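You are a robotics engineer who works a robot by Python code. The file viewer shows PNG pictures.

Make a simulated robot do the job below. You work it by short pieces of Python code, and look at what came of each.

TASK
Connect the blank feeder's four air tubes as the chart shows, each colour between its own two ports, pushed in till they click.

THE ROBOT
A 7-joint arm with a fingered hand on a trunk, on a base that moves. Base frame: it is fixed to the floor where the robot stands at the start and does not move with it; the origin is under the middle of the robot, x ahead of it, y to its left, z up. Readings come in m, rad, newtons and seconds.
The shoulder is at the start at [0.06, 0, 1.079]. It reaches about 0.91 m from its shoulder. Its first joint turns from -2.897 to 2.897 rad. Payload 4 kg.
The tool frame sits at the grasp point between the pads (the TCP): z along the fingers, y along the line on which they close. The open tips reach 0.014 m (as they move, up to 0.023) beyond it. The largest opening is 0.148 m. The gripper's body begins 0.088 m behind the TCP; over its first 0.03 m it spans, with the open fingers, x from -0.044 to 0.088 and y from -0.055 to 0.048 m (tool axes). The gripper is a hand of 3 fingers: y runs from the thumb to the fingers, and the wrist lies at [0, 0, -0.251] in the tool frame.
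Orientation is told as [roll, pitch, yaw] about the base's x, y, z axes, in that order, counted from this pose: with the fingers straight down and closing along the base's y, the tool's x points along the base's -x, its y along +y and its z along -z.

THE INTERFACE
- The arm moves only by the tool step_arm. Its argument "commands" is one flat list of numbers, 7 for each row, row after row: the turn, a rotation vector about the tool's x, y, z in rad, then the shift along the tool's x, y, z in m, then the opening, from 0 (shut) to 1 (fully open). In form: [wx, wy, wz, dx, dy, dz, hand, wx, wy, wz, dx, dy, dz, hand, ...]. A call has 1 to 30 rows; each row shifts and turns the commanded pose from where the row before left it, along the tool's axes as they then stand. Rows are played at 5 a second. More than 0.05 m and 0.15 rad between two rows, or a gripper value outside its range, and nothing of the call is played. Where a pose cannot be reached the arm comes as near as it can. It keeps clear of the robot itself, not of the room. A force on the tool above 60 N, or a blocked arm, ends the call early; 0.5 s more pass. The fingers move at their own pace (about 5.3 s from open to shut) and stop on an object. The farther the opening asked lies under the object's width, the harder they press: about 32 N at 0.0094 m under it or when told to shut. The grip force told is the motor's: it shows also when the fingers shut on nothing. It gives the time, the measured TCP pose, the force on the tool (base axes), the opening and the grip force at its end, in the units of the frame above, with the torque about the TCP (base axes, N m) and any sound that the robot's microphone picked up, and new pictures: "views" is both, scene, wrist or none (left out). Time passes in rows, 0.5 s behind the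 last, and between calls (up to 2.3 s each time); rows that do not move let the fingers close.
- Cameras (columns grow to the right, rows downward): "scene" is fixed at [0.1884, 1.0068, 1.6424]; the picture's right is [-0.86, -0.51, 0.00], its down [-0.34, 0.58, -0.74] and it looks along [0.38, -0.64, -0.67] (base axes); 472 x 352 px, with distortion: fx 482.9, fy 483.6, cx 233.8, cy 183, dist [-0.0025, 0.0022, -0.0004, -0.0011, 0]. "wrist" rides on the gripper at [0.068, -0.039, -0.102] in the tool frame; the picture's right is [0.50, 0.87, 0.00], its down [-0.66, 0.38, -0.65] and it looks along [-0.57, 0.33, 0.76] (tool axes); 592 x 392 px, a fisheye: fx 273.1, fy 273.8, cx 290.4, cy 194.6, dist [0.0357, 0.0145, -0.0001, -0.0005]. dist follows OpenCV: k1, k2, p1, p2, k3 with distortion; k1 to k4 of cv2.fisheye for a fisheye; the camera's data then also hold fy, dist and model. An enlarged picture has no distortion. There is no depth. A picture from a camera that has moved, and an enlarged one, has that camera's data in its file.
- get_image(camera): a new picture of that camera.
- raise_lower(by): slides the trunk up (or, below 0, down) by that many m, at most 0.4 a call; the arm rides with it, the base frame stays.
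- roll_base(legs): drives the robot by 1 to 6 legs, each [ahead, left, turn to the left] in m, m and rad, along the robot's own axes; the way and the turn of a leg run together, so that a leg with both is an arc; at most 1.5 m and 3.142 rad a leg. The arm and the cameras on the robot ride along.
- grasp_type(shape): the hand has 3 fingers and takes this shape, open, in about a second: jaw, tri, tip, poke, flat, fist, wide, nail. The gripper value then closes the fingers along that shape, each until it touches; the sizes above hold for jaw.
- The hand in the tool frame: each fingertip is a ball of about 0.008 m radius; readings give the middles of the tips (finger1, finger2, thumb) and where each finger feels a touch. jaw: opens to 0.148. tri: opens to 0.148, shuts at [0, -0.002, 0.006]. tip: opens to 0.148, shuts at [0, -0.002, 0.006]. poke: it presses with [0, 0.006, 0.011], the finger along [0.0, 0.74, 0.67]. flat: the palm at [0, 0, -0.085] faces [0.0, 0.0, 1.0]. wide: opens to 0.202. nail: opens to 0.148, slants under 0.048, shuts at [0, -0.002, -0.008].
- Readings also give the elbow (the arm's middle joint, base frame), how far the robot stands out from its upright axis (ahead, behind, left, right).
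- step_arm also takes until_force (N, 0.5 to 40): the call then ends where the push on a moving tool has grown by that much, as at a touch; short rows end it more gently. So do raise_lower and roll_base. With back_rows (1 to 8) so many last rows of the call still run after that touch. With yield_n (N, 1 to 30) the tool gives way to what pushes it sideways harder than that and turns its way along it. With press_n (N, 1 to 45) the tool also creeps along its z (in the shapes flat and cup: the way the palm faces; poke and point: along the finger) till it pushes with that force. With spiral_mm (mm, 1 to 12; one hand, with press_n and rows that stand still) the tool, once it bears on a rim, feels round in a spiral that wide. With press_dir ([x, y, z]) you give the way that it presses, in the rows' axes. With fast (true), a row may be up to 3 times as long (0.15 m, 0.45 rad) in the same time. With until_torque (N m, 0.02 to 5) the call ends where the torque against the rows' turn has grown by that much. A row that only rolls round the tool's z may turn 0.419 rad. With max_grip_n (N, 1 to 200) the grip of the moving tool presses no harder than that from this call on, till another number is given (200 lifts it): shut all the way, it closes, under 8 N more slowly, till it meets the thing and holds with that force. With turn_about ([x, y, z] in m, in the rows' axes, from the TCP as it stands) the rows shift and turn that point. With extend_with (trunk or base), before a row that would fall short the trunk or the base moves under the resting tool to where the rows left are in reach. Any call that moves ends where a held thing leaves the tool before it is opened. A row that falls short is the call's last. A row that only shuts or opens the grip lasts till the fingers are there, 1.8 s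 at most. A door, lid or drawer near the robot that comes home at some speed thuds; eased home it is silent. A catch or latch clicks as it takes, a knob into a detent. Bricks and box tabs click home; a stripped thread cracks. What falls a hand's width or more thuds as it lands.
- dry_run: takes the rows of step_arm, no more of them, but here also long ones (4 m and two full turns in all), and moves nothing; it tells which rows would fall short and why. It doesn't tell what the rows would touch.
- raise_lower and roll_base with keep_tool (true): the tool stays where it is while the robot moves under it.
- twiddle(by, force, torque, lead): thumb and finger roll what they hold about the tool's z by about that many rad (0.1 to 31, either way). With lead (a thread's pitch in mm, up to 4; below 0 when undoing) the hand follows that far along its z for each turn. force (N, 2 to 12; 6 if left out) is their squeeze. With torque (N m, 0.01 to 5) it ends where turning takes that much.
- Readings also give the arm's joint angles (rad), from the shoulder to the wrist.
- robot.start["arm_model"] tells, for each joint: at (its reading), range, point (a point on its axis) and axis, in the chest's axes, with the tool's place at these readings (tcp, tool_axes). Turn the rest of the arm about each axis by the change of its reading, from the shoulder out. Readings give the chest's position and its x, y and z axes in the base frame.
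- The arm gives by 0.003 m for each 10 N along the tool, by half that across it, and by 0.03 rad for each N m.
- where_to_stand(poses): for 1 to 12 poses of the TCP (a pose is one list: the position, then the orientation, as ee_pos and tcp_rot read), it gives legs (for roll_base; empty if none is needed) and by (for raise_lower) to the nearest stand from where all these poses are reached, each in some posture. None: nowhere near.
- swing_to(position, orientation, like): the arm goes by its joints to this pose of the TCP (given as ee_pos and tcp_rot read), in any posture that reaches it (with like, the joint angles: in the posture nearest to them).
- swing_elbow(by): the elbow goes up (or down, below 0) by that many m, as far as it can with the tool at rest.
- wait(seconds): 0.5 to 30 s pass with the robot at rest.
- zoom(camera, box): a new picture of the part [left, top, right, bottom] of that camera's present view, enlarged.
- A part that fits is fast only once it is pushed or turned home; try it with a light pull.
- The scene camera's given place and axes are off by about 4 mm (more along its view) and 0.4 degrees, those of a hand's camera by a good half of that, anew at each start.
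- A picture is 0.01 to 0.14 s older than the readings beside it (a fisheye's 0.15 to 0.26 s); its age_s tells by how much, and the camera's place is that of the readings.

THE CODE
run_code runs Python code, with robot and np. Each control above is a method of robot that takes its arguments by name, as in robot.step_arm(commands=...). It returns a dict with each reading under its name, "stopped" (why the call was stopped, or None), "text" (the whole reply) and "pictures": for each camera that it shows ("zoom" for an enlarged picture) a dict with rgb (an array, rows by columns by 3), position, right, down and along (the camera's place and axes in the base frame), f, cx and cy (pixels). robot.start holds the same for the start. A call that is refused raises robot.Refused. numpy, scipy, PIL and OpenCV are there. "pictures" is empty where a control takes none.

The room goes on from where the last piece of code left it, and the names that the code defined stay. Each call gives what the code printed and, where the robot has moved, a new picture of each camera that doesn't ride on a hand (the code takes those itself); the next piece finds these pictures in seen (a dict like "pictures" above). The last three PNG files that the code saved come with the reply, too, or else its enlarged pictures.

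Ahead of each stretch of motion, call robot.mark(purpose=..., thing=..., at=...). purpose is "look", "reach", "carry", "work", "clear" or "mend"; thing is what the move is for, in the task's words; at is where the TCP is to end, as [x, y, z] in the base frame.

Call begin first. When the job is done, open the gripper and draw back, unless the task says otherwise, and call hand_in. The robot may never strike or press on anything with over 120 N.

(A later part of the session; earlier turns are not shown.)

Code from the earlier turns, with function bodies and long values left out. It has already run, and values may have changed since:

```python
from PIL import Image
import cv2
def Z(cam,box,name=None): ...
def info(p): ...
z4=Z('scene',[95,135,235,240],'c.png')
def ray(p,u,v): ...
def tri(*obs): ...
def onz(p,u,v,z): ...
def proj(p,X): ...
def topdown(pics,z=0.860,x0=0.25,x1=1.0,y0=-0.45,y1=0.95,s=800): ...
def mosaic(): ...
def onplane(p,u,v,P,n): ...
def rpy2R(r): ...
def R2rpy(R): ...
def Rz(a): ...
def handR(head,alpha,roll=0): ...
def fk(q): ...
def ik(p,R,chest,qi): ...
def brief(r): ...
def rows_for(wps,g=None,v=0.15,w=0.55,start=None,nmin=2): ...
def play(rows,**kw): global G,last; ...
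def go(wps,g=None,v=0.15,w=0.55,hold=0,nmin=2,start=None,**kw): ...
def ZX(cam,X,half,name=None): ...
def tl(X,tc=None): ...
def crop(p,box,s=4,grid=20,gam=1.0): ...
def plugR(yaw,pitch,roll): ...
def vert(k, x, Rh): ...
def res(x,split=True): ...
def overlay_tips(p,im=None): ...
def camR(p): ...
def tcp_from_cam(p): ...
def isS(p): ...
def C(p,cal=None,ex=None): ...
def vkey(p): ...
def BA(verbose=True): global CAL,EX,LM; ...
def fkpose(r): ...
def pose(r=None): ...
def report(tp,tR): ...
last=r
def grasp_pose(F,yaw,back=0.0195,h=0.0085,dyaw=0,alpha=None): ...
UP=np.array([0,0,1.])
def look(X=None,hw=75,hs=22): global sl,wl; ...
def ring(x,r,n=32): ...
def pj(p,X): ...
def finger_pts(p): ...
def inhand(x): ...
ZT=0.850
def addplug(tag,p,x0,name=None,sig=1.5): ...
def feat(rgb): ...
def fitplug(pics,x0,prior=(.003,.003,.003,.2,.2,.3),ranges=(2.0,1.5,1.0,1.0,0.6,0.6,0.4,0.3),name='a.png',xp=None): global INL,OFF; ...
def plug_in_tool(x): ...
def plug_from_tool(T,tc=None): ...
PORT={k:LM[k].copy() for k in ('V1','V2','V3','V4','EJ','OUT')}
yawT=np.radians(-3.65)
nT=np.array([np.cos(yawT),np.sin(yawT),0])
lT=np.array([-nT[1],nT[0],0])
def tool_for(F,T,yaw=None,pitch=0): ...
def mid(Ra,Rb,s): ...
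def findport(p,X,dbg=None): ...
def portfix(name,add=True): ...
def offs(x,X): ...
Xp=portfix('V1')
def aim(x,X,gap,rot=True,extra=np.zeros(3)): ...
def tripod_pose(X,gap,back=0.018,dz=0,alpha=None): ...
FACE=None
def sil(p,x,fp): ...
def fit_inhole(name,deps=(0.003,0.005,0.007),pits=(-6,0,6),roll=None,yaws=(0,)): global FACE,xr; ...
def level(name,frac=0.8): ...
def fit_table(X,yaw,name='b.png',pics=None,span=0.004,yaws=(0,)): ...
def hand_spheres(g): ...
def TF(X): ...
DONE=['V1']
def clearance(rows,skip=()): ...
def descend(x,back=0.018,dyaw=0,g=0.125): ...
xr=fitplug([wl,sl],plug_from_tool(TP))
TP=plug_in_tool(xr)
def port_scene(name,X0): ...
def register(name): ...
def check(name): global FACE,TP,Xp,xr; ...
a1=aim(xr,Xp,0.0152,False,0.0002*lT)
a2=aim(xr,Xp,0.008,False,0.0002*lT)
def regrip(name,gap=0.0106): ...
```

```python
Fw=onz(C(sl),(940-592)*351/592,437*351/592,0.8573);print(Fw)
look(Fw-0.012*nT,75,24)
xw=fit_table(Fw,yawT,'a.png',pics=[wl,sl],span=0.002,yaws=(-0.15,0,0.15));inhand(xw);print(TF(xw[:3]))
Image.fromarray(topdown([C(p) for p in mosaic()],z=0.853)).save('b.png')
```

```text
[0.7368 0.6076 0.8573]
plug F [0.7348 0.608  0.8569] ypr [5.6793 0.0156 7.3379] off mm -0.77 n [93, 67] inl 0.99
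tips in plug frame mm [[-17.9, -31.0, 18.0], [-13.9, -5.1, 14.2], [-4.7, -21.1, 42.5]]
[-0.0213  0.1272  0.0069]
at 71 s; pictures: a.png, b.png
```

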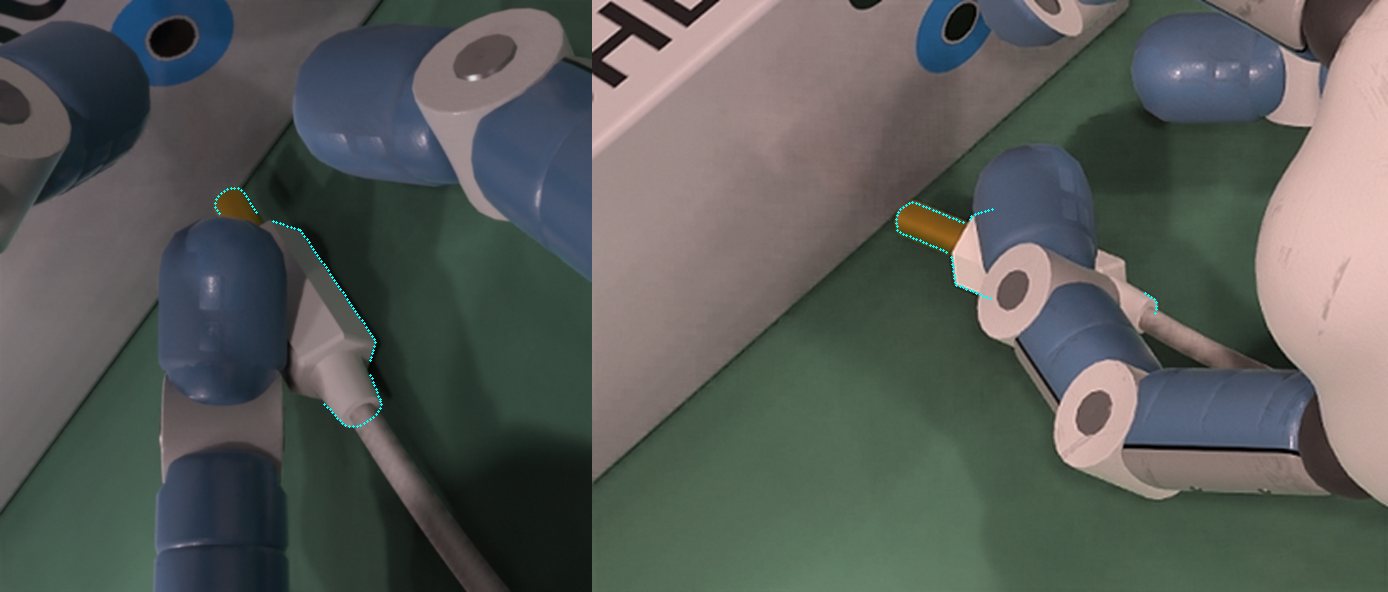

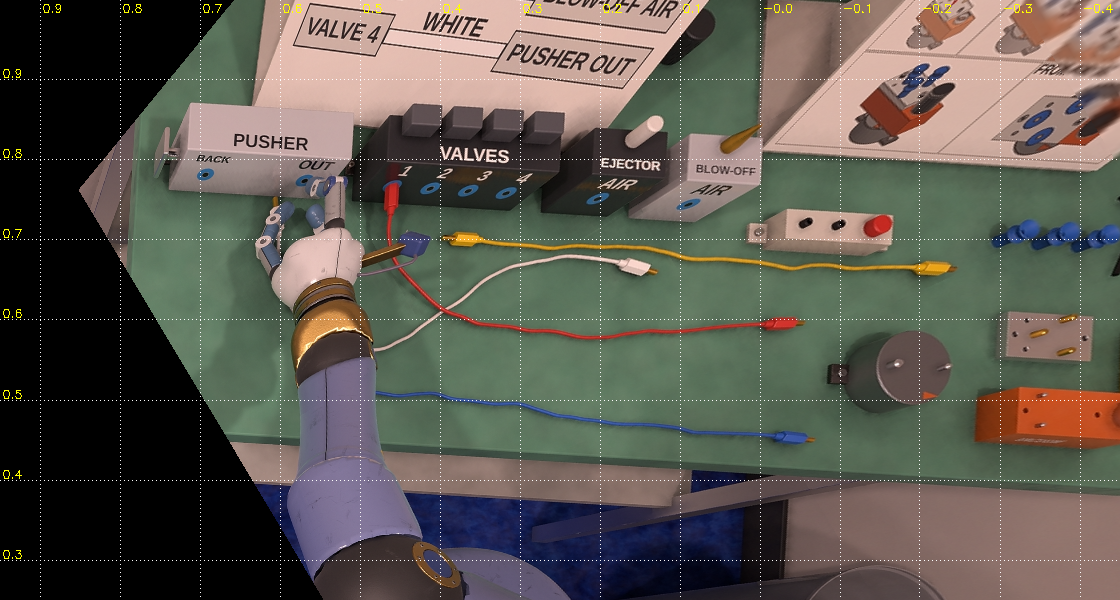

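```python
pg,Rg=grasp_pose(xw[:2],xw[3],back=0.0185,h=0.0095)
robot.mark(purpose='mend',thing='white tube, left plug',at=pg.tolist())
P,R=pose();rows=rows_for([(P+0.008*UP+0.004*lT,mid(R,Rg,0.4)),(pg+0.018*UP,Rg)],v=0.04,w=0.4);clearance(rows);play(rows);report(pg+0.018*UP,Rg)
look(xw[:3]-0.012*plugR(*xw[3:])[:,0]+0.008*UP,75,26);xr=fitplug([wl,sl],xw);inhand(xr)
```

```text
5 rows; clearance {'table': (12.6, 0), 'blocks': (12.8, 2)}
{'t': 72.8, 'stopped': None, 'ee_pos': [0.7161, 0.6044, 0.8874], 'tcp_rot': [-0.927, 0.0, 1.672], 'wrist_force': [-0.7, 0.6, 0.0], 'moment': [0.03, 0.0, -0.04], 'grip_width': 0.0233, 'finger_force': 0.0, 'fingertips': [[0.0158, 0.0103, 0.0046], [-0.0168, 0.0091, 0.006], [0.0, -0.0194, 0.0061]], 'joint angles': [-1.126, 0.909, -0.754, 1.915, -0.003, -0.3, -2.398]}
{"joints allow a turn about the tool's z of": [6.283, -2.443]}
err mm [ 0.8277 -1.2059  0.0754] deg [-0.0509 -0.0683  0.1453] | ee-cam [-1.2681 -0.7943  0.3359] fk-cam [-1.9367  0.2118  0.0814]
plug F [0.7348 0.6082 0.8582] ypr [5.8493 0.1579 6.7484] off mm -0.02 n [114, 115] inl 0.99
tips in plug frame mm [[-20.6, -17.2, 18.1], [-18.8, 15.4, 18.2], [-1.5, -1.4, 40.8]]
at 73 s; pictures: scene, a.png
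```

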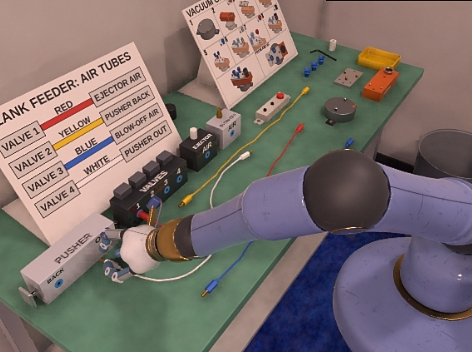

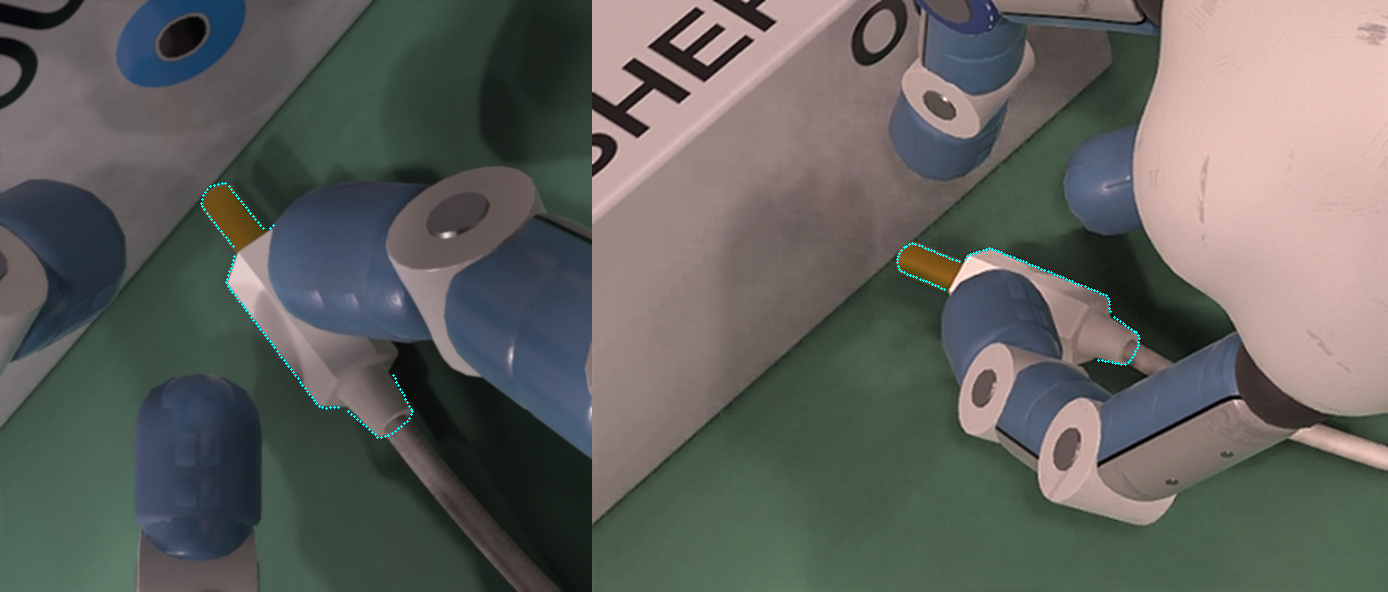

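```python
descend(xr,0.0185)
def pinch():
    global xr,TP
    look();xr=fitplug([wl,sl],xr,name='b.png');inhand(xr)
    P,R=pose();T=np.array([plugR(xr[3],0,0).T@(P+R@t-xr[:3]) for t in np.array(last['fingertips'])[:2]])
    if T[:,2].mean()>0.0038 or abs(T[:,1].mean())>0.003: print('NOT PINCHED');return False
    play([np.r_[np.zeros(6),0.06]]*2,max_grip_n=8)
    look();xr=fitplug([wl,sl],xr+[0,0,0.001,0,0,0]);inhand(xr);TP=plug_in_tool(xr);return True
pinch()
```

```text
{'t': 75.7, 'stopped': "stopped in row 10: the force on the tool changed by as much as was asked; the commanded pose now lies on the row's line, as far along as the tool got", 'ee_pos': [0.7124, 0.6076, 0.8687], 'tcp_rot': [-0.927, -0.002, 1.672], 'wrist_force': [-0.6, 0.3, 2.0], 'moment': [0.0, -0.01, 0.01], 'grip_width': 0.0188, 'finger_force': 0.1, 'fingertips': [[0.0154, 0.0082, 0.0059], [-0.015, 0.0093, 0.0065], [-0.0006, -0.0167, 0.0049]], 'joint angles': [-1.127, 0.956, -0.747, 1.908, 0.016, -0.328, -2.381]}
{'touch': [[0.0153, 0.0137, 0.011], None, None], "joints allow a turn about the tool's z of": [6.283, -2.443], 'stopped in row 10': "the force on the tool changed by as much as was asked; the commanded pose now lies on the row's line, as far along as the tool got"}
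err mm [-1.9102  1.5926  0.6804] deg [ 0.1352 -0.0438 -0.0402] | ee-cam [-2.1475 -0.033  -1.6216] fk-cam [-0.5281 -0.2352 -0.4693]
plug F [0.734  0.6093 0.8592] ypr [ 5.6748 -0.239   3.1476] off mm 0.04 n [125, 118] inl 0.99
tips in plug frame mm [[-20.4, -15.1, 0.4], [-20.7, 15.3, -0.8], [-6.4, 0.9, 21.0]]
{'t': 76.8, 'stopped': None, 'ee_pos': [0.7125, 0.6077, 0.8685], 'tcp_rot': [-0.927, -0.002, 1.672], 'wrist_force': [0.6, 0.2, 0.7], 'moment': [-0.01, -0.02, 0.01], 'grip_width': 0.0158, 'finger_force': 7.8, 'fingertips': [[0.0107, 0.0028, 0.0033], [-0.0134, 0.0047, 0.0038], [0.0005, -0.0104, 0.003]], 'joint angles': [-1.127, 0.958, -0.747, 1.908, 0.016, -0.328, -2.381]}
{'mean force': [-0.2, 0.17, 0.23], 'touch': [[0.0059, 0.0037, 0.0055], [-0.0078, 0.0052, 0.0044], [-0.0001, -0.0048, 0.0061]], "joints allow a turn about the tool's z of": [6.283, -2.443]}
plug F [0.7352 0.6107 0.8635] ypr [ 6.0579  1.0525 -1.5287] off mm -0.06 n [76, 98] inl 0.98
tips in plug frame mm [[-20.6, -11.4, 2.2], [-21.2, 12.7, 0.5], [-12.6, -1.3, 12.8]]
at 77 s; pictures: scene, b.png, a.png
```

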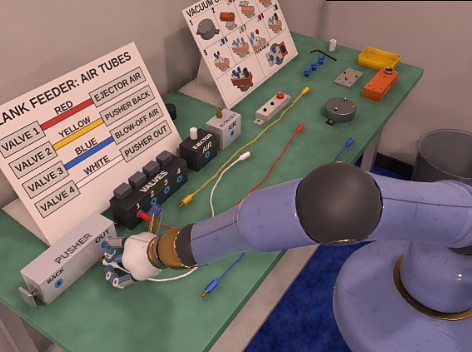

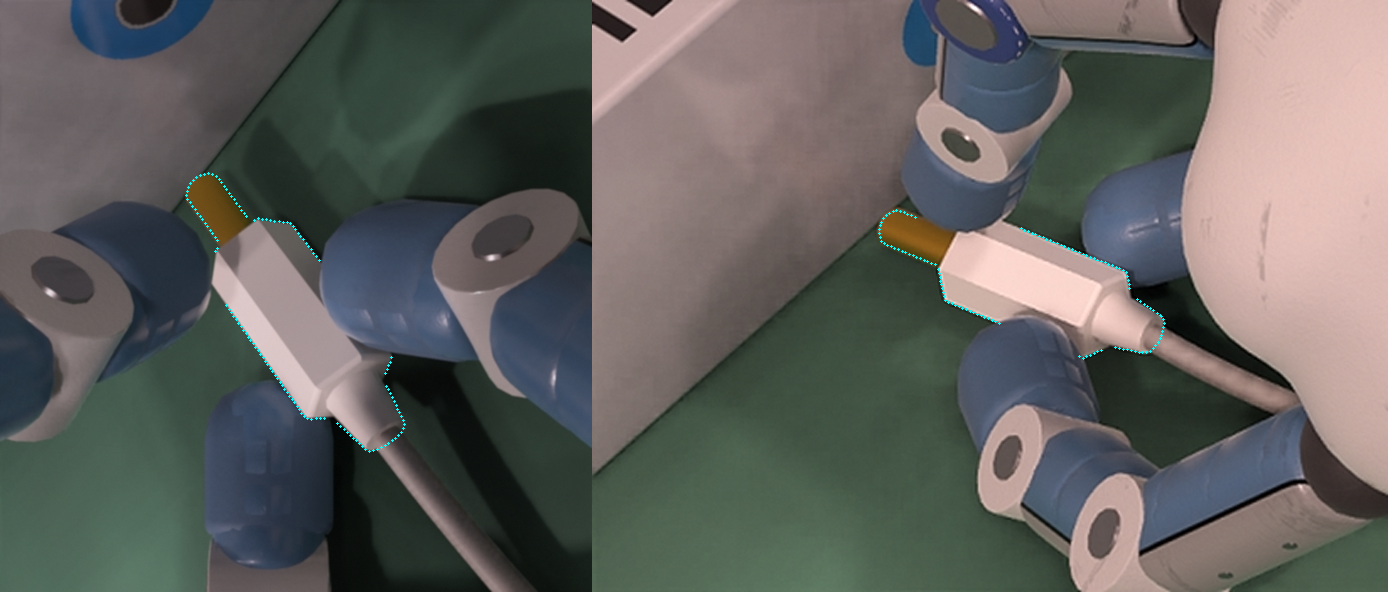

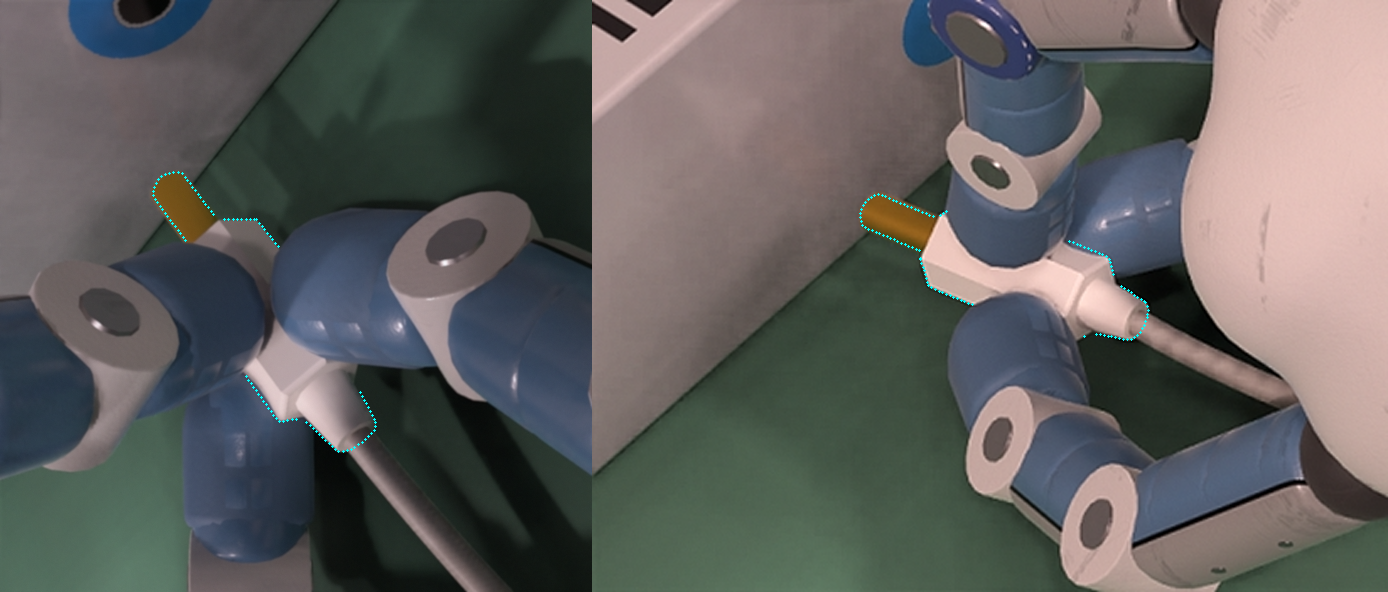

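```python
pt,Rt=tool_for(PORT['OUT']-0.022*nT,TP);P,R=pose()
robot.mark(purpose='carry',thing='white tube, left plug, to PUSHER OUT',at=pt.tolist())
rows=rows_for([(P+0.012*UP-0.002*nT-0.005*lT,mid(R,Rt,0.3)),(pt,Rt)],v=0.04,w=0.4);clearance(rows);play(rows);check('OUT')
```

```text
5 rows; clearance {'table': (6.2, 0), 'blocks': (21.9, 4)}
{'t': 78.1, 'stopped': None, 'ee_pos': [0.7121, 0.5869, 0.8858], 'tcp_rot': [-0.904, -0.006, 1.501], 'wrist_force': [-0.6, 0.3, 1.1], 'moment': [0.02, 0.02, -0.01], 'grip_width': 0.0152, 'finger_force': 7.6, 'fingertips': [[0.0107, 0.0028, 0.0033], [-0.014, 0.0048, 0.0049], [0.0002, -0.0094, 0.0032]], 'joint angles': [-1.213, 0.965, -0.85, 1.885, 0.124, -0.147, -2.33]}
{'touch': [[0.0054, 0.0039, 0.0049], [-0.0079, 0.0047, 0.0048], [-0.0011, -0.0036, 0.0066]], "joints allow a turn about the tool's z of": [6.283, -2.793]}
  port px [230.744  230.9324] r 9.36 n 80
  shift mm [-0.4599  0.5186 -0.1471]
plug F [0.7337 0.5864 0.881 ] ypr [-3.8531 -0.3375 -2.7335] off mm 0.52 n [78, 67] inl 0.99
tips in plug frame mm [[-19.7, -11.6, 1.8], [-19.6, 13.1, -0.6], [-12.2, -1.1, 11.6]]
tip rel port mm: along -6.11 left -0.14 up 0.45 | yaw -0.2 pitch -0.3 | gap 20.91
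at 78 s; pictures: scene, a.png
```

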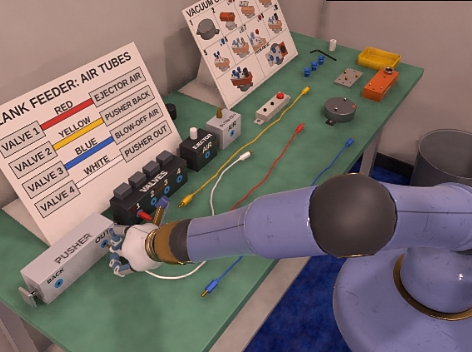

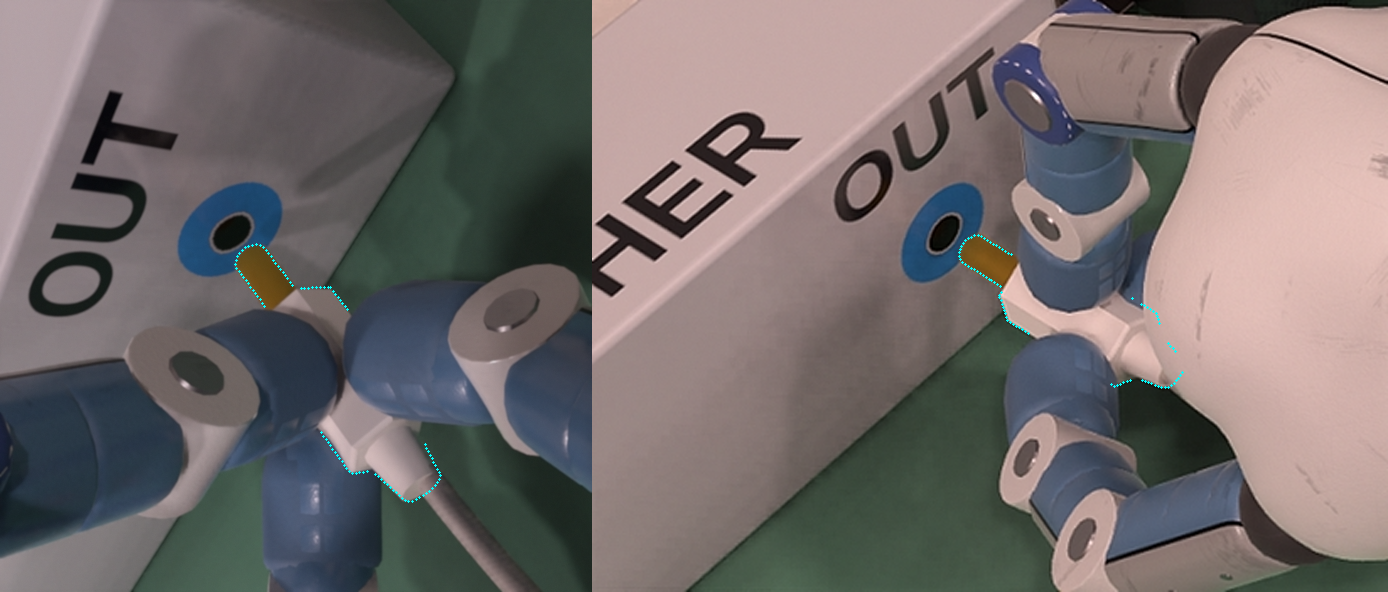

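```python
robot.mark(purpose='work',thing='white tube, left plug, into PUSHER OUT',at=aim(xr,Xp,0)[0].tolist())
a1=aim(xr,Xp,0.017,False);a2=aim(xr,Xp,0.008,False)
go([a1,a2],v=0.01,until_force=3);check('OUT')
```

```text
{'t': 79.7, 'stopped': "stopped in row 6: the force on the tool changed by as much as was asked; the commanded pose now lies on the row's line, as far along as the tool got", 'ee_pos': [0.7172, 0.5866, 0.8859], 'tcp_rot': [-0.904, -0.006, 1.499], 'wrist_force': [-1.6, -0.3, 0.2], 'moment': [0.0, -0.02, 0.0], 'grip_width': 0.0153, 'finger_force': 7.7, 'fingertips': [[0.0107, 0.0037, 0.0041], [-0.0128, 0.0054, 0.0044], [0.0002, -0.0094, 0.0032]], 'joint angles': [-1.199, 0.97, -0.846, 1.868, 0.117, -0.141, -2.328]}
{'touch': [[0.0056, 0.0047, 0.0047], [-0.0077, 0.0059, 0.0062], [-0.0011, -0.0028, 0.0066]], "joints allow a turn about the tool's z of": [6.283, -2.793], 'stopped in row 6': "the force on the tool changed by as much as was asked; the commanded pose now lies on the row's line, as far along as the tool got"}
  port px [230.8167 243.8788] r 9.60 n 79
  shift mm [ 1.3818 -1.167   0.5921]
plug F [0.7392 0.5849 0.8781] ypr [-3.7883 -1.4227 -2.9626] off mm -0.05 n [53, 51] inl 0.94
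tips in plug frame mm [[-21.2, -10.8, 2.2], [-21.9, 12.8, 0.8], [-14.1, -0.3, 13.3]]
tip rel port mm: along -0.47 left -1.31 up -2.72 | yaw -0.1 pitch -1.4 | gap 15.27
at 80 s; pictures: scene, a.png
```

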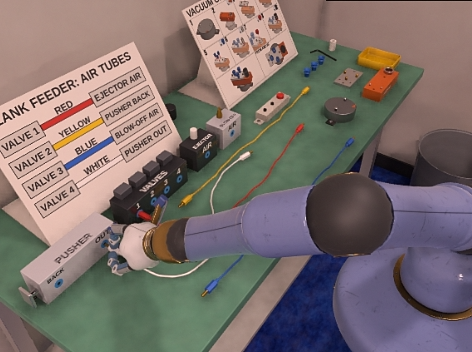

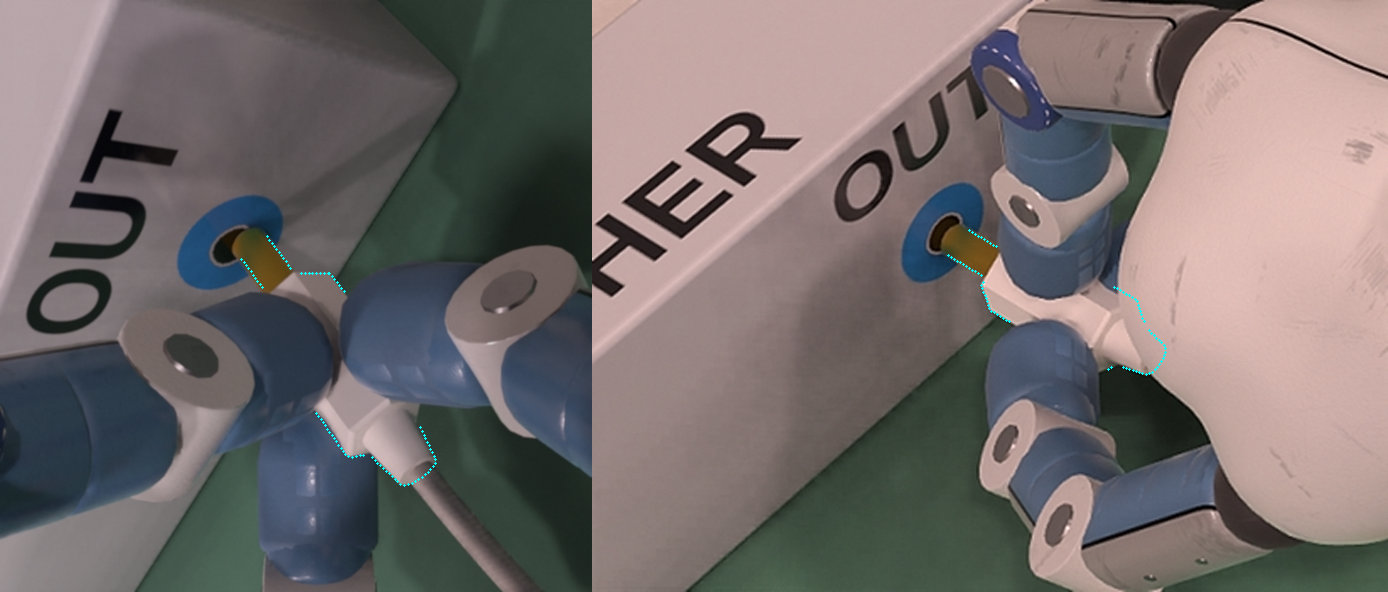

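```python
a1=aim(xr,Xp,0.0165,False,0.0002*UP);a0=(pose()[0]-0.0012*nT+0.001*UP,a1[1])
go([a0,a1],v=0.012);check('OUT')
```

```text
{'t': 80.6, 'stopped': None, 'ee_pos': [0.7157, 0.5879, 0.8887], 'tcp_rot': [-0.904, -0.006, 1.499], 'wrist_force': [-0.8, 0.8, 0.0], 'moment': [0.01, -0.01, -0.04], 'grip_width': 0.0153, 'finger_force': 7.8, 'fingertips': [[0.0107, 0.0035, 0.0059], [-0.0128, 0.0054, 0.0044], [0.0002, -0.0094, 0.0032]], 'joint angles': [-1.208, 0.965, -0.852, 1.871, 0.117, -0.136, -2.327]}
{'touch': [[0.0062, 0.0048, 0.0052], [-0.0075, 0.0059, 0.0043], [-0.0011, -0.0024, 0.0073]], "joints allow a turn about the tool's z of": [6.283, -2.793]}
  port px [223.5399 239.8598] r 9.45 n 79
  shift mm [ 0.5185 -0.8102 -0.0045]
plug F [0.7387 0.5866 0.8809] ypr [-2.8263 -0.4953 -3.5086] off mm 0.20 n [55, 58] inl 0.88
tips in plug frame mm [[-19.6, -10.8, 1.5], [-21.5, 12.7, 1.1], [-13.7, -0.5, 13.4]]
tip rel port mm: along -1.14 left 0.67 up 0.32 | yaw 0.8 pitch -0.5 | gap 15.94
at 81 s; pictures: scene, a.png
```

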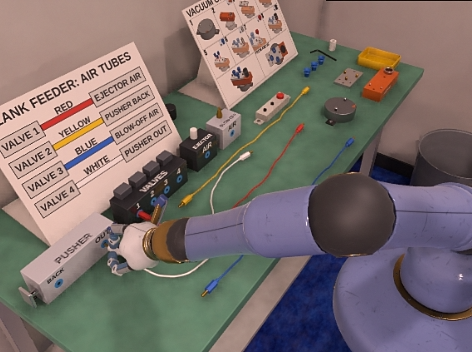

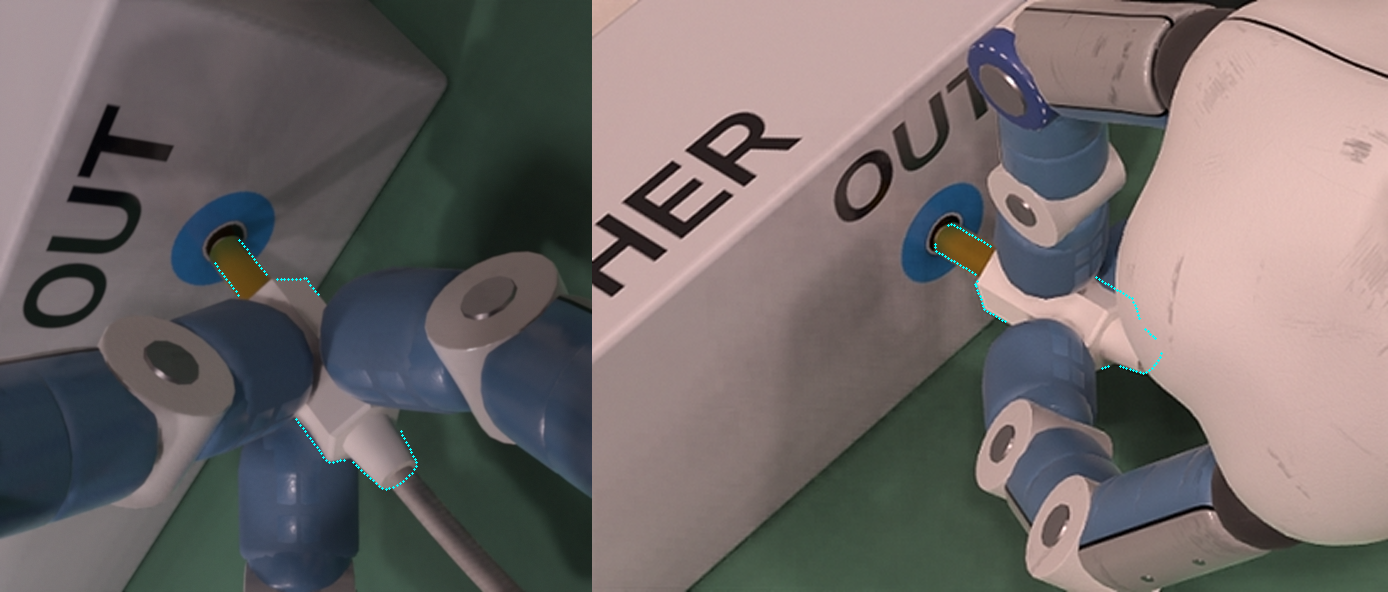

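```python
P,R=pose()
go([(P+0.009*nT+0.0003*UP,R)],v=0.008,until_force=3.5);check('OUT')
```

```text
{'t': 82.5, 'stopped': "stopped in row 7: the force on the tool changed by as much as was asked; the commanded pose now lies on the row's line, as far along as the tool got", 'ee_pos': [0.7219, 0.5876, 0.8882], 'tcp_rot': [-0.904, -0.006, 1.499], 'wrist_force': [-1.9, -0.3, -0.4], 'moment': [0.02, 0.0, -0.02], 'grip_width': 0.016, 'finger_force': 7.8, 'fingertips': [[0.011, 0.0046, 0.0049], [-0.0128, 0.0054, 0.0044], [0.0005, -0.0092, 0.0023]], 'joint angles': [-1.189, 0.97, -0.843, 1.85, 0.106, -0.131, -2.325]}
{'touch': [[0.0052, 0.0048, 0.0056], [-0.0073, 0.0066, 0.0052], [-0.0008, -0.0033, 0.0072]], "joints allow a turn about the tool's z of": [6.283, -2.793], 'stopped in row 7': "the force on the tool changed by as much as was asked; the commanded pose now lies on the row's line, as far along as the tool got"}
  port px [213.3074 227.4833] r 9.36 n 66
  shift mm [-0.3013 -0.3502 -0.4968]
plug F [0.7442 0.5857 0.8805] ypr [-3.7174 -1.2819 -6.7752] off mm 0.20 n [43, 39] inl 0.94
tips in plug frame mm [[-19.8, -11.2, 1.5], [-20.5, 12.6, 1.3], [-13.5, -0.9, 14.1]]
tip rel port mm: along 4.45 left -0.10 up -0.32 | yaw -0.1 pitch -1.3 | gap 10.35
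at 82 s; pictures: scene, a.png
```

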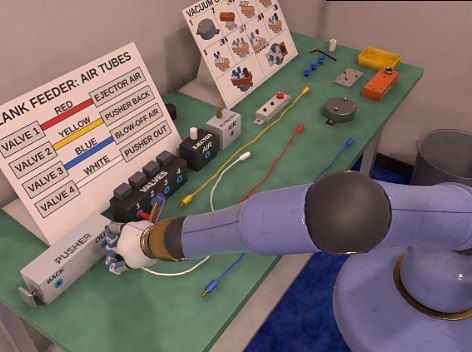

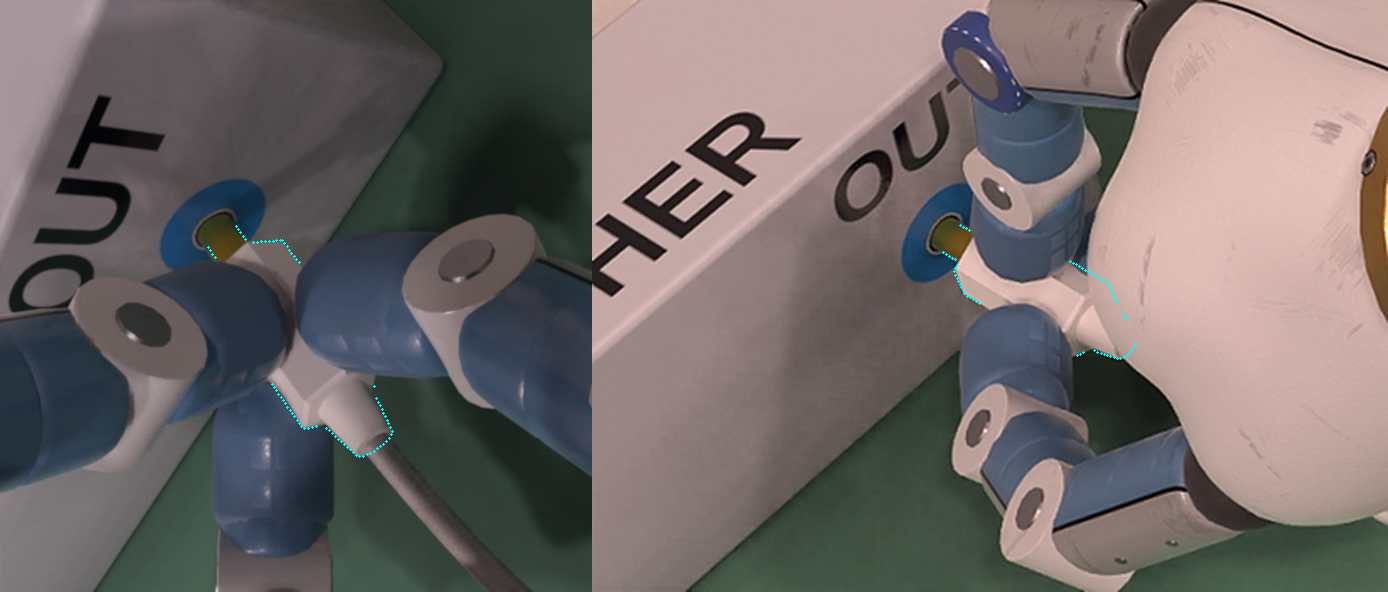

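```python
P,R=pose()
go([(P+0.008*nT-0.0008*UP,R)],g=0.03,v=0.012,until_force=14,max_grip_n=11)
def fit_inhole(name,deps=(0.003,0.005,0.007),pits=(-6,0,6),roll=None,yaws=(0,),reg=False):
    global FACE,xr,TP
    look(PORT[name]-0.022*nT,75,24);best=None
    if reg: register(name)
    FACE=PORT[name]
    for pit in pits:
      for yw in yaws:
        for dep in deps:
            a=plugR(yawT+np.radians(yw),np.radians(pit),0)[:,0]
            try: x=fitplug([wl,sl],np.r_[PORT[name]+a*(dep-0.0148),yawT+np.radians(yw),np.radians(pit),xr[5] if roll is None else roll],name=None,ranges=(2,1.5,1,.6,.3))
            except Exception as e: continue
            if best is None or INL>best[0]: best=(INL,x)
    xr=fitplug([wl,sl],best[1],ranges=(1.5,1,.6,.4,.3));inhand(xr);offs(xr,PORT[name]);FACE=None;TP=plug_in_tool(xr)
fit_inhole('OUT',deps=(0.004,0.006,0.009),pits=(0,5))
```

```text
{'t': 83.7, 'stopped': None, 'ee_pos': [0.7278, 0.588, 0.8889], 'tcp_rot': [-0.903, -0.004, 1.501], 'wrist_force': [-6.1, 1.3, -0.4], 'moment': [0.01, 0.01, 0.01], 'grip_width': 0.0158, 'finger_force': 10.8, 'fingertips': [[0.011, 0.0046, 0.0049], [-0.0129, 0.0056, 0.0038], [0.0, -0.0064, 0.0018]], 'joint angles': [-1.168, 0.972, -0.833, 1.829, 0.096, -0.122, -2.327]}
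{'touch': [[0.0058, 0.005, 0.0049], [-0.0081, 0.0058, 0.0049], [-0.0019, -0.002, 0.0062]], "joints allow a turn about the tool's z of": [6.283, -2.793]}
plug F [0.7482 0.5857 0.8803] ypr [-4.5036 -1.3596 -5.8118] off mm -0.34 n [39, 29] inl 1.00
tips in plug frame mm [[-18.8, -11.6, 2.1], [-20.5, 12.3, 2.0], [-14.7, -0.6, 12.8]]
tip rel port mm: along 8.40 left -0.14 up -0.60 | yaw -0.9 pitch -1.4 | gap 6.40
at 84 s; pictures: scene, a.png
```

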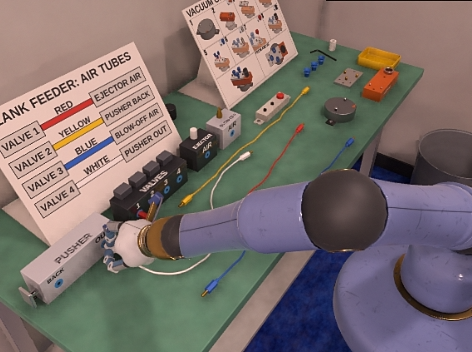

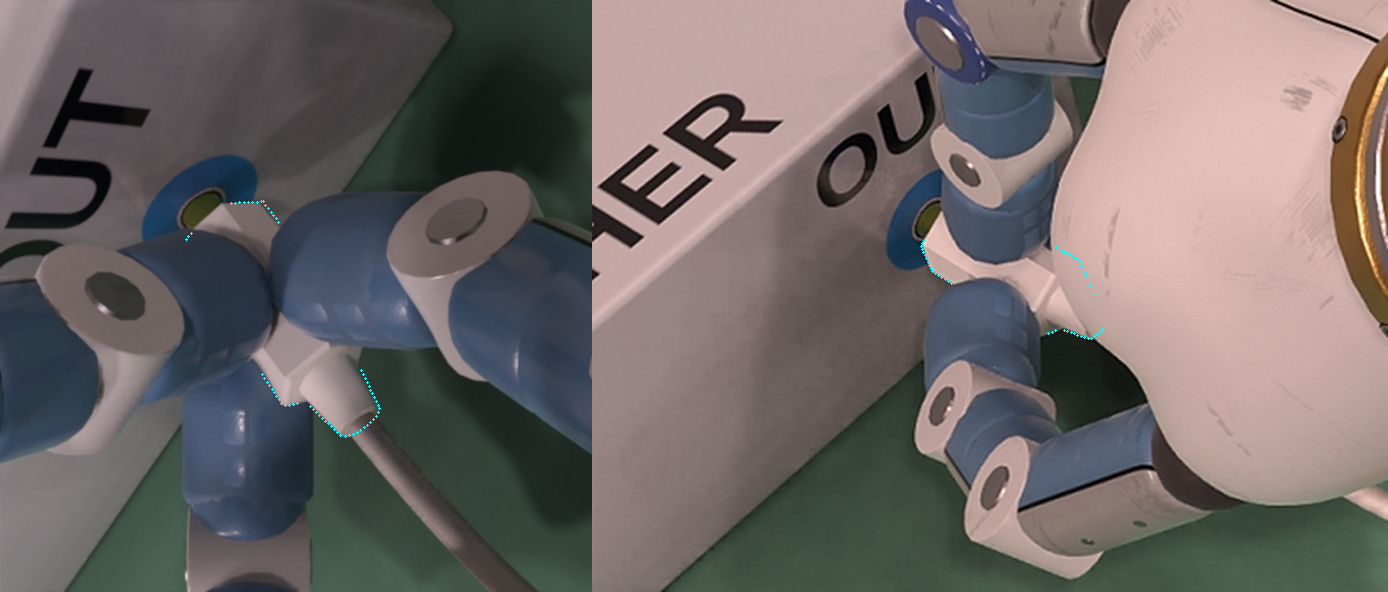

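```python
P,R=pose()
go([(P+0.012*nT-0.0008*UP,R)],g=0.0,v=0.014,until_force=14,max_grip_n=16)
fit_inhole('OUT',deps=(0.009,0.012,0.0145),pits=(0,))
```

```text
{'t': 85.2, 'stopped': None, 'ee_pos': [0.7377, 0.5869, 0.8896], 'tcp_rot': [-0.903, -0.006, 1.499], 'wrist_force': [-12.4, 0.8, 5.6], 'moment': [0.01, 0.1, -0.03], 'grip_width': 0.016, 'finger_force': 15.7, 'fingertips': [[0.0098, 0.0033, 0.0028], [-0.0118, 0.0032, 0.0023], [0.0005, -0.0043, -0.0008]], 'joint angles': [-1.133, 0.977, -0.819, 1.791, 0.082, -0.108, -2.327]}
{'touch': [[0.0057, 0.004, 0.0066], [-0.0065, 0.0049, 0.0064], [0.0011, -0.0007, 0.004]], "joints allow a turn about the tool's z of": [6.283, -2.793], 'heard': 'snap'}
plug F [0.7559 0.586  0.8819] ypr [ -4.0563  -1.0534 -11.8272] off mm 0.86 n [31, 9] inl 0.95
tips in plug frame mm [[-17.2, -9.8, 3.2], [-17.5, 11.8, 3.7], [-15.4, -0.5, 11.4]]
tip rel port mm: along 16.14 left 0.76 up 1.15 | yaw -0.4 pitch -1.1 | gap -1.34
at 85 s; pictures: scene, a.png
```

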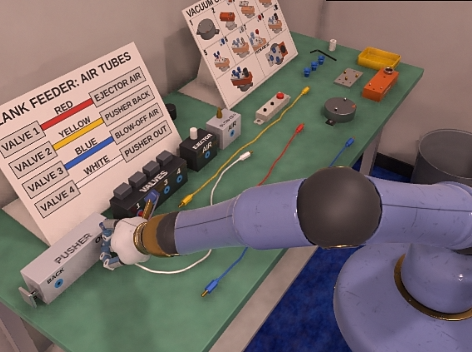

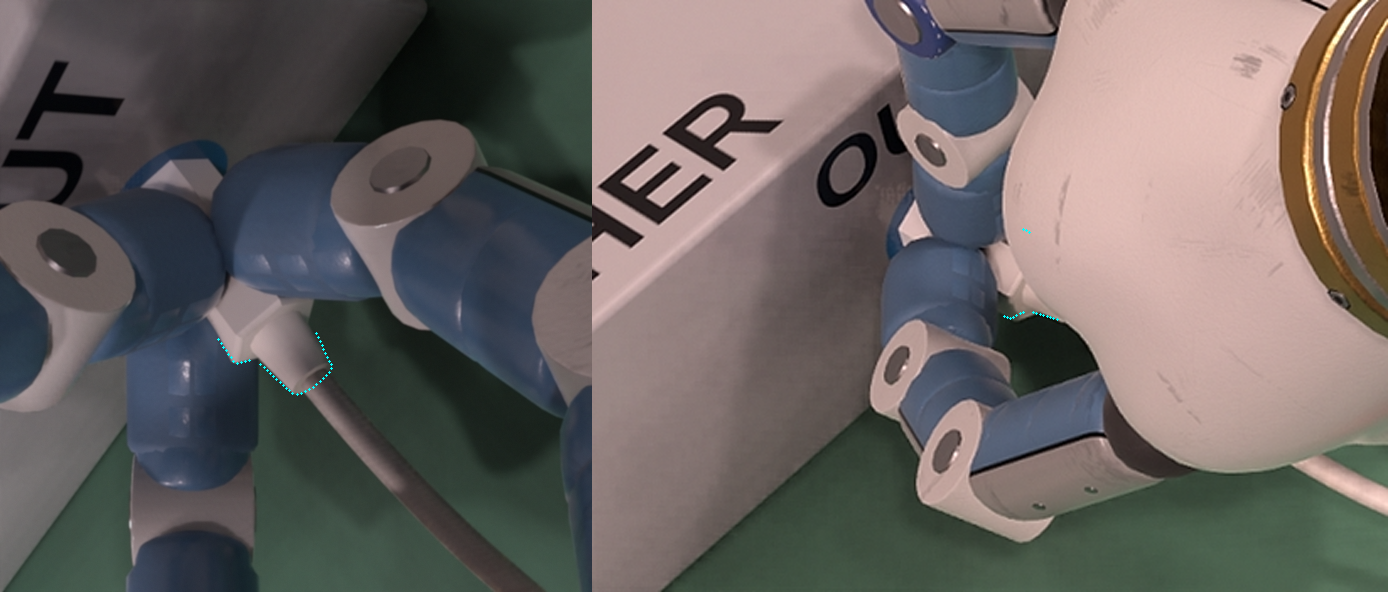

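```python
def pull(name):
    F=np.array(last['wrist_force']);P,R=pose()
    go([(P-(5.5-F@nT)*0.00046*nT+F[2]*0.0001*UP,R)],v=0.015,hold=2)
    print('moved mm',(pose()[0]-P)@nT*1e3)
    fit_inhole(name,deps=(0.011,0.0145),pits=(0,))
pull('OUT')
```

```text
{'t': 86.8, 'stopped': None, 'ee_pos': [0.7361, 0.5869, 0.8892], 'tcp_rot': [-0.906, -0.004, 1.5], 'wrist_force': [3.9, 0.6, 3.0], 'moment': [-0.02, -0.04, -0.04], 'grip_width': 0.0151, 'finger_force': 15.9, 'fingertips': [[0.0097, 0.0011, 0.0039], [-0.0115, 0.0023, 0.0028], [-0.0003, -0.0053, 0.0003]], 'joint angles': [-1.15, 0.983, -0.829, 1.805, 0.087, -0.117, -2.318]}
{'mean force': [3.06, 0.18, 2.4], 'touch': [[0.0061, 0.0026, 0.0065], [-0.0066, 0.0037, 0.0072], None], "joints allow a turn about the tool's z of": [6.283, -2.793]}
moved mm -1.9039637791388637
plug F [0.7531 0.5839 0.8833] ypr [-5.7493  5.1968 -7.1226] off mm 0.69 n [26, 14] inl 0.97
tips in plug frame mm [[-13.5, -9.1, 4.0], [-15.7, 12.1, 4.0], [-12.0, 0.9, 11.2]]
tip rel port mm: along 13.39 left -1.90 up 4.13 | yaw -2.1 pitch 5.2 | gap 1.34
at 87 s; pictures: scene, a.png
```

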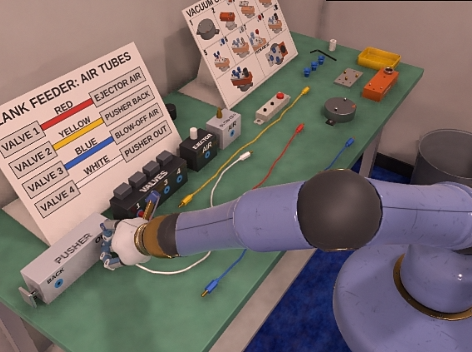

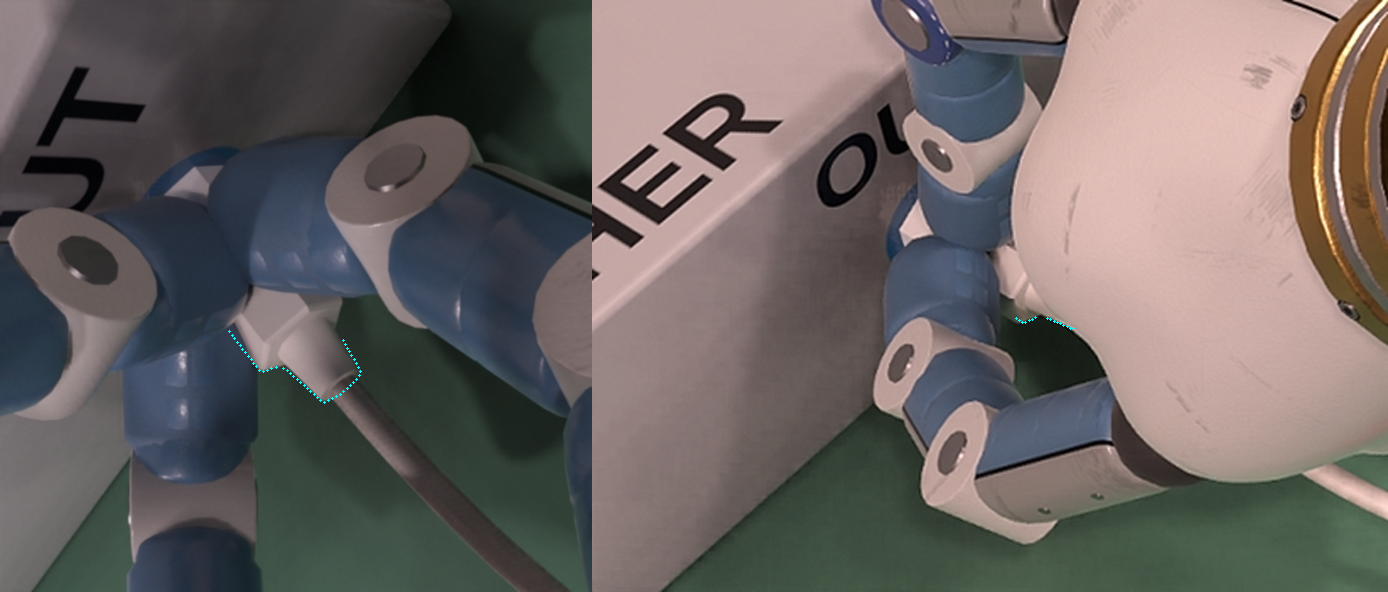

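```python
xy=fit_table(onz(C(z4),296,227,0.8573),np.radians(85));print(TF(xy[:3]))
MP=[C(p) for p in mosaic()]
def footprint(pg,Rg,g=0.14,name='c.png',half=0.13):
    x0,x1,y0,y1=pg[0]-half,pg[0]+half,pg[1]-half,pg[1]+half;s=700/(2*half)
    im=topdown(MP+[C(ZX('scene',pg,40))],0.852,x0,x1,y0,y1,s);S=hand_spheres(g);X=pg+S[:,:3]@Rg.T
    for c,r in zip(X,S[:,3]):
        h=c[2]-ZT
        if h-r<0.006: cv2.circle(im,(int((y1-c[1])*s),int((x1-c[0])*s)),int(np.sqrt(r*r-(h-0.006)**2)*s),(0,255,255),1)
    Image.fromarray(im).save(name)
pg,Rg=grasp_pose(xy[:2],xy[3],back=0.018,h=0.0095,dyaw=np.radians(-20))
footprint(pg,Rg)
P,R=pose()
def leave(name):
    P,R=pose();p1=P-0.006*nT+0.001*UP
    robot.mark(purpose='clear',thing=name,at=(p1+0.02*UP).tolist())
    rows=[np.r_[0,0,0,R.T@(p1-P)/4,0.11]]*4;play(rows,max_grip_n=3)
def via_up(P,R,k=1.0): return (P-0.008*nT+0.022*UP*k,R)
rows=rows_for([via_up(P,R),([0.68,0.50,0.935],mid(R,Rg,0.4)),(pg+[-0.008,0.01,0.05],mid(R,Rg,0.95)),(pg+0.018*UP,Rg),(pg,Rg)],g=0.15,v=0.12,w=0.5);clearance(rows[2:])
```

```text
plug F [0.6995 0.3869 0.8573] ypr [85.7857 -0.0389 -2.46  ] off mm 0.00 n [132] inl 0.75
[-0.0425 -0.0957  0.0073]
15 rows; clearance {'table': (-22.7, 14), 'blocks': (-2.7, 13), 'caps': (17.3, 13), 'knobs': (16.4, 14), 'V1': (6.9, 4)}
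at 87 s; pictures: b.png, c.png
```

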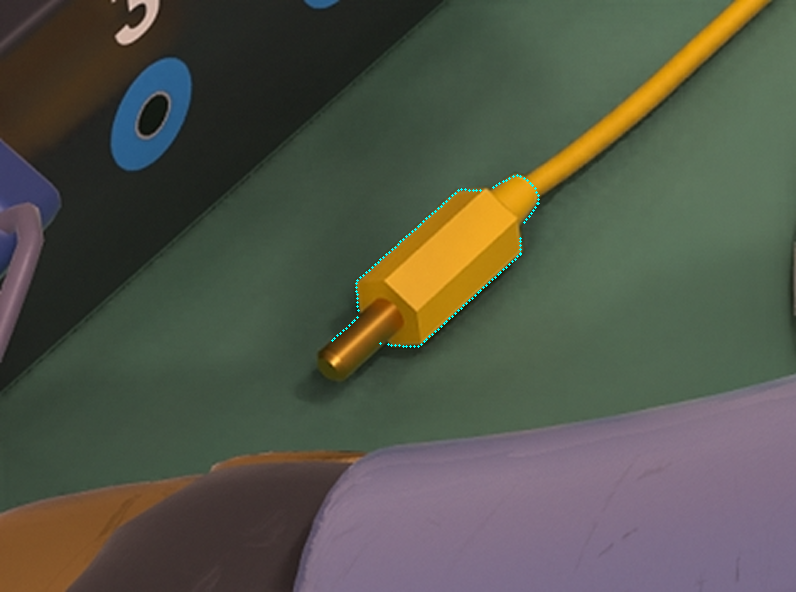

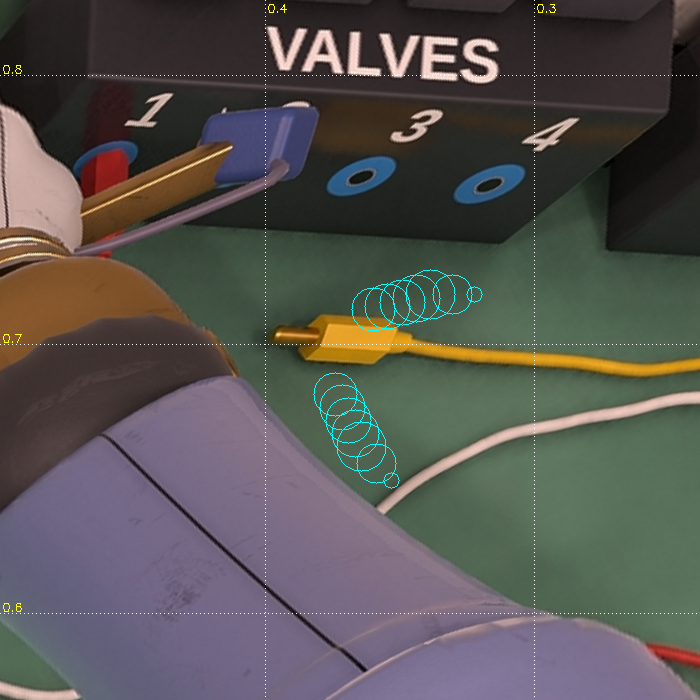

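```python
leave('white tube, left plug')
P,R=pose()
rows=rows_for([via_up(P,R),([0.675,0.50,0.94],mid(R,Rg,0.4)),(pg+[-0.008,0.01,0.055],mid(R,Rg,0.95)),(pg+0.02*UP,Rg)],g=0.16,v=0.11,w=0.5)
c=clearance(rows);clearance(rows+rows_for([(pg,Rg)],g=0.15,start=(pg+0.02*UP,Rg)))
if c>-2 and not last.get('touch'):
    robot.mark(purpose='reach',thing='yellow tube, left plug',at=pg.tolist())
    play(rows);report(pg+0.02*UP,Rg);DONE.append('OUT')
    look(xy[:3]-0.012*plugR(*xy[3:])[:,0]+0.008*UP,75,26);xr=fitplug([wl,sl],xy);inhand(xr)
else: look()
```

```text
{'t': 88.1, 'stopped': None, 'ee_pos': [0.7281, 0.5865, 0.8908], 'tcp_rot': [-0.907, -0.003, 1.499], 'wrist_force': [0.6, 0.5, 1.0], 'moment': [0.0, 0.01, 0.0], 'grip_width': 0.016, 'finger_force': 0.1, 'fingertips': [[0.0115, 0.0022, 0.0041], [-0.0129, 0.002, 0.0038], [-0.0003, -0.0053, 0.0003]], 'joint angles': [-1.169, 0.974, -0.838, 1.829, 0.089, -0.124, -2.316]}
{'touch': [[0.006, 0.0018, 0.0034], [-0.0066, 0.0042, 0.0049], None], "joints allow a turn about the tool's z of": [6.283, -2.793]}
17 rows; clearance {'table': (19.1, 16), 'blocks': (3.0, 0), 'caps': (24.7, 16)}
19 rows; clearance {'table': (-0.6, 18), 'blocks': (3.0, 0), 'caps': (24.7, 16), 'knobs': (22.1, 18)}
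at 88 s; pictures: scene, a.png
```

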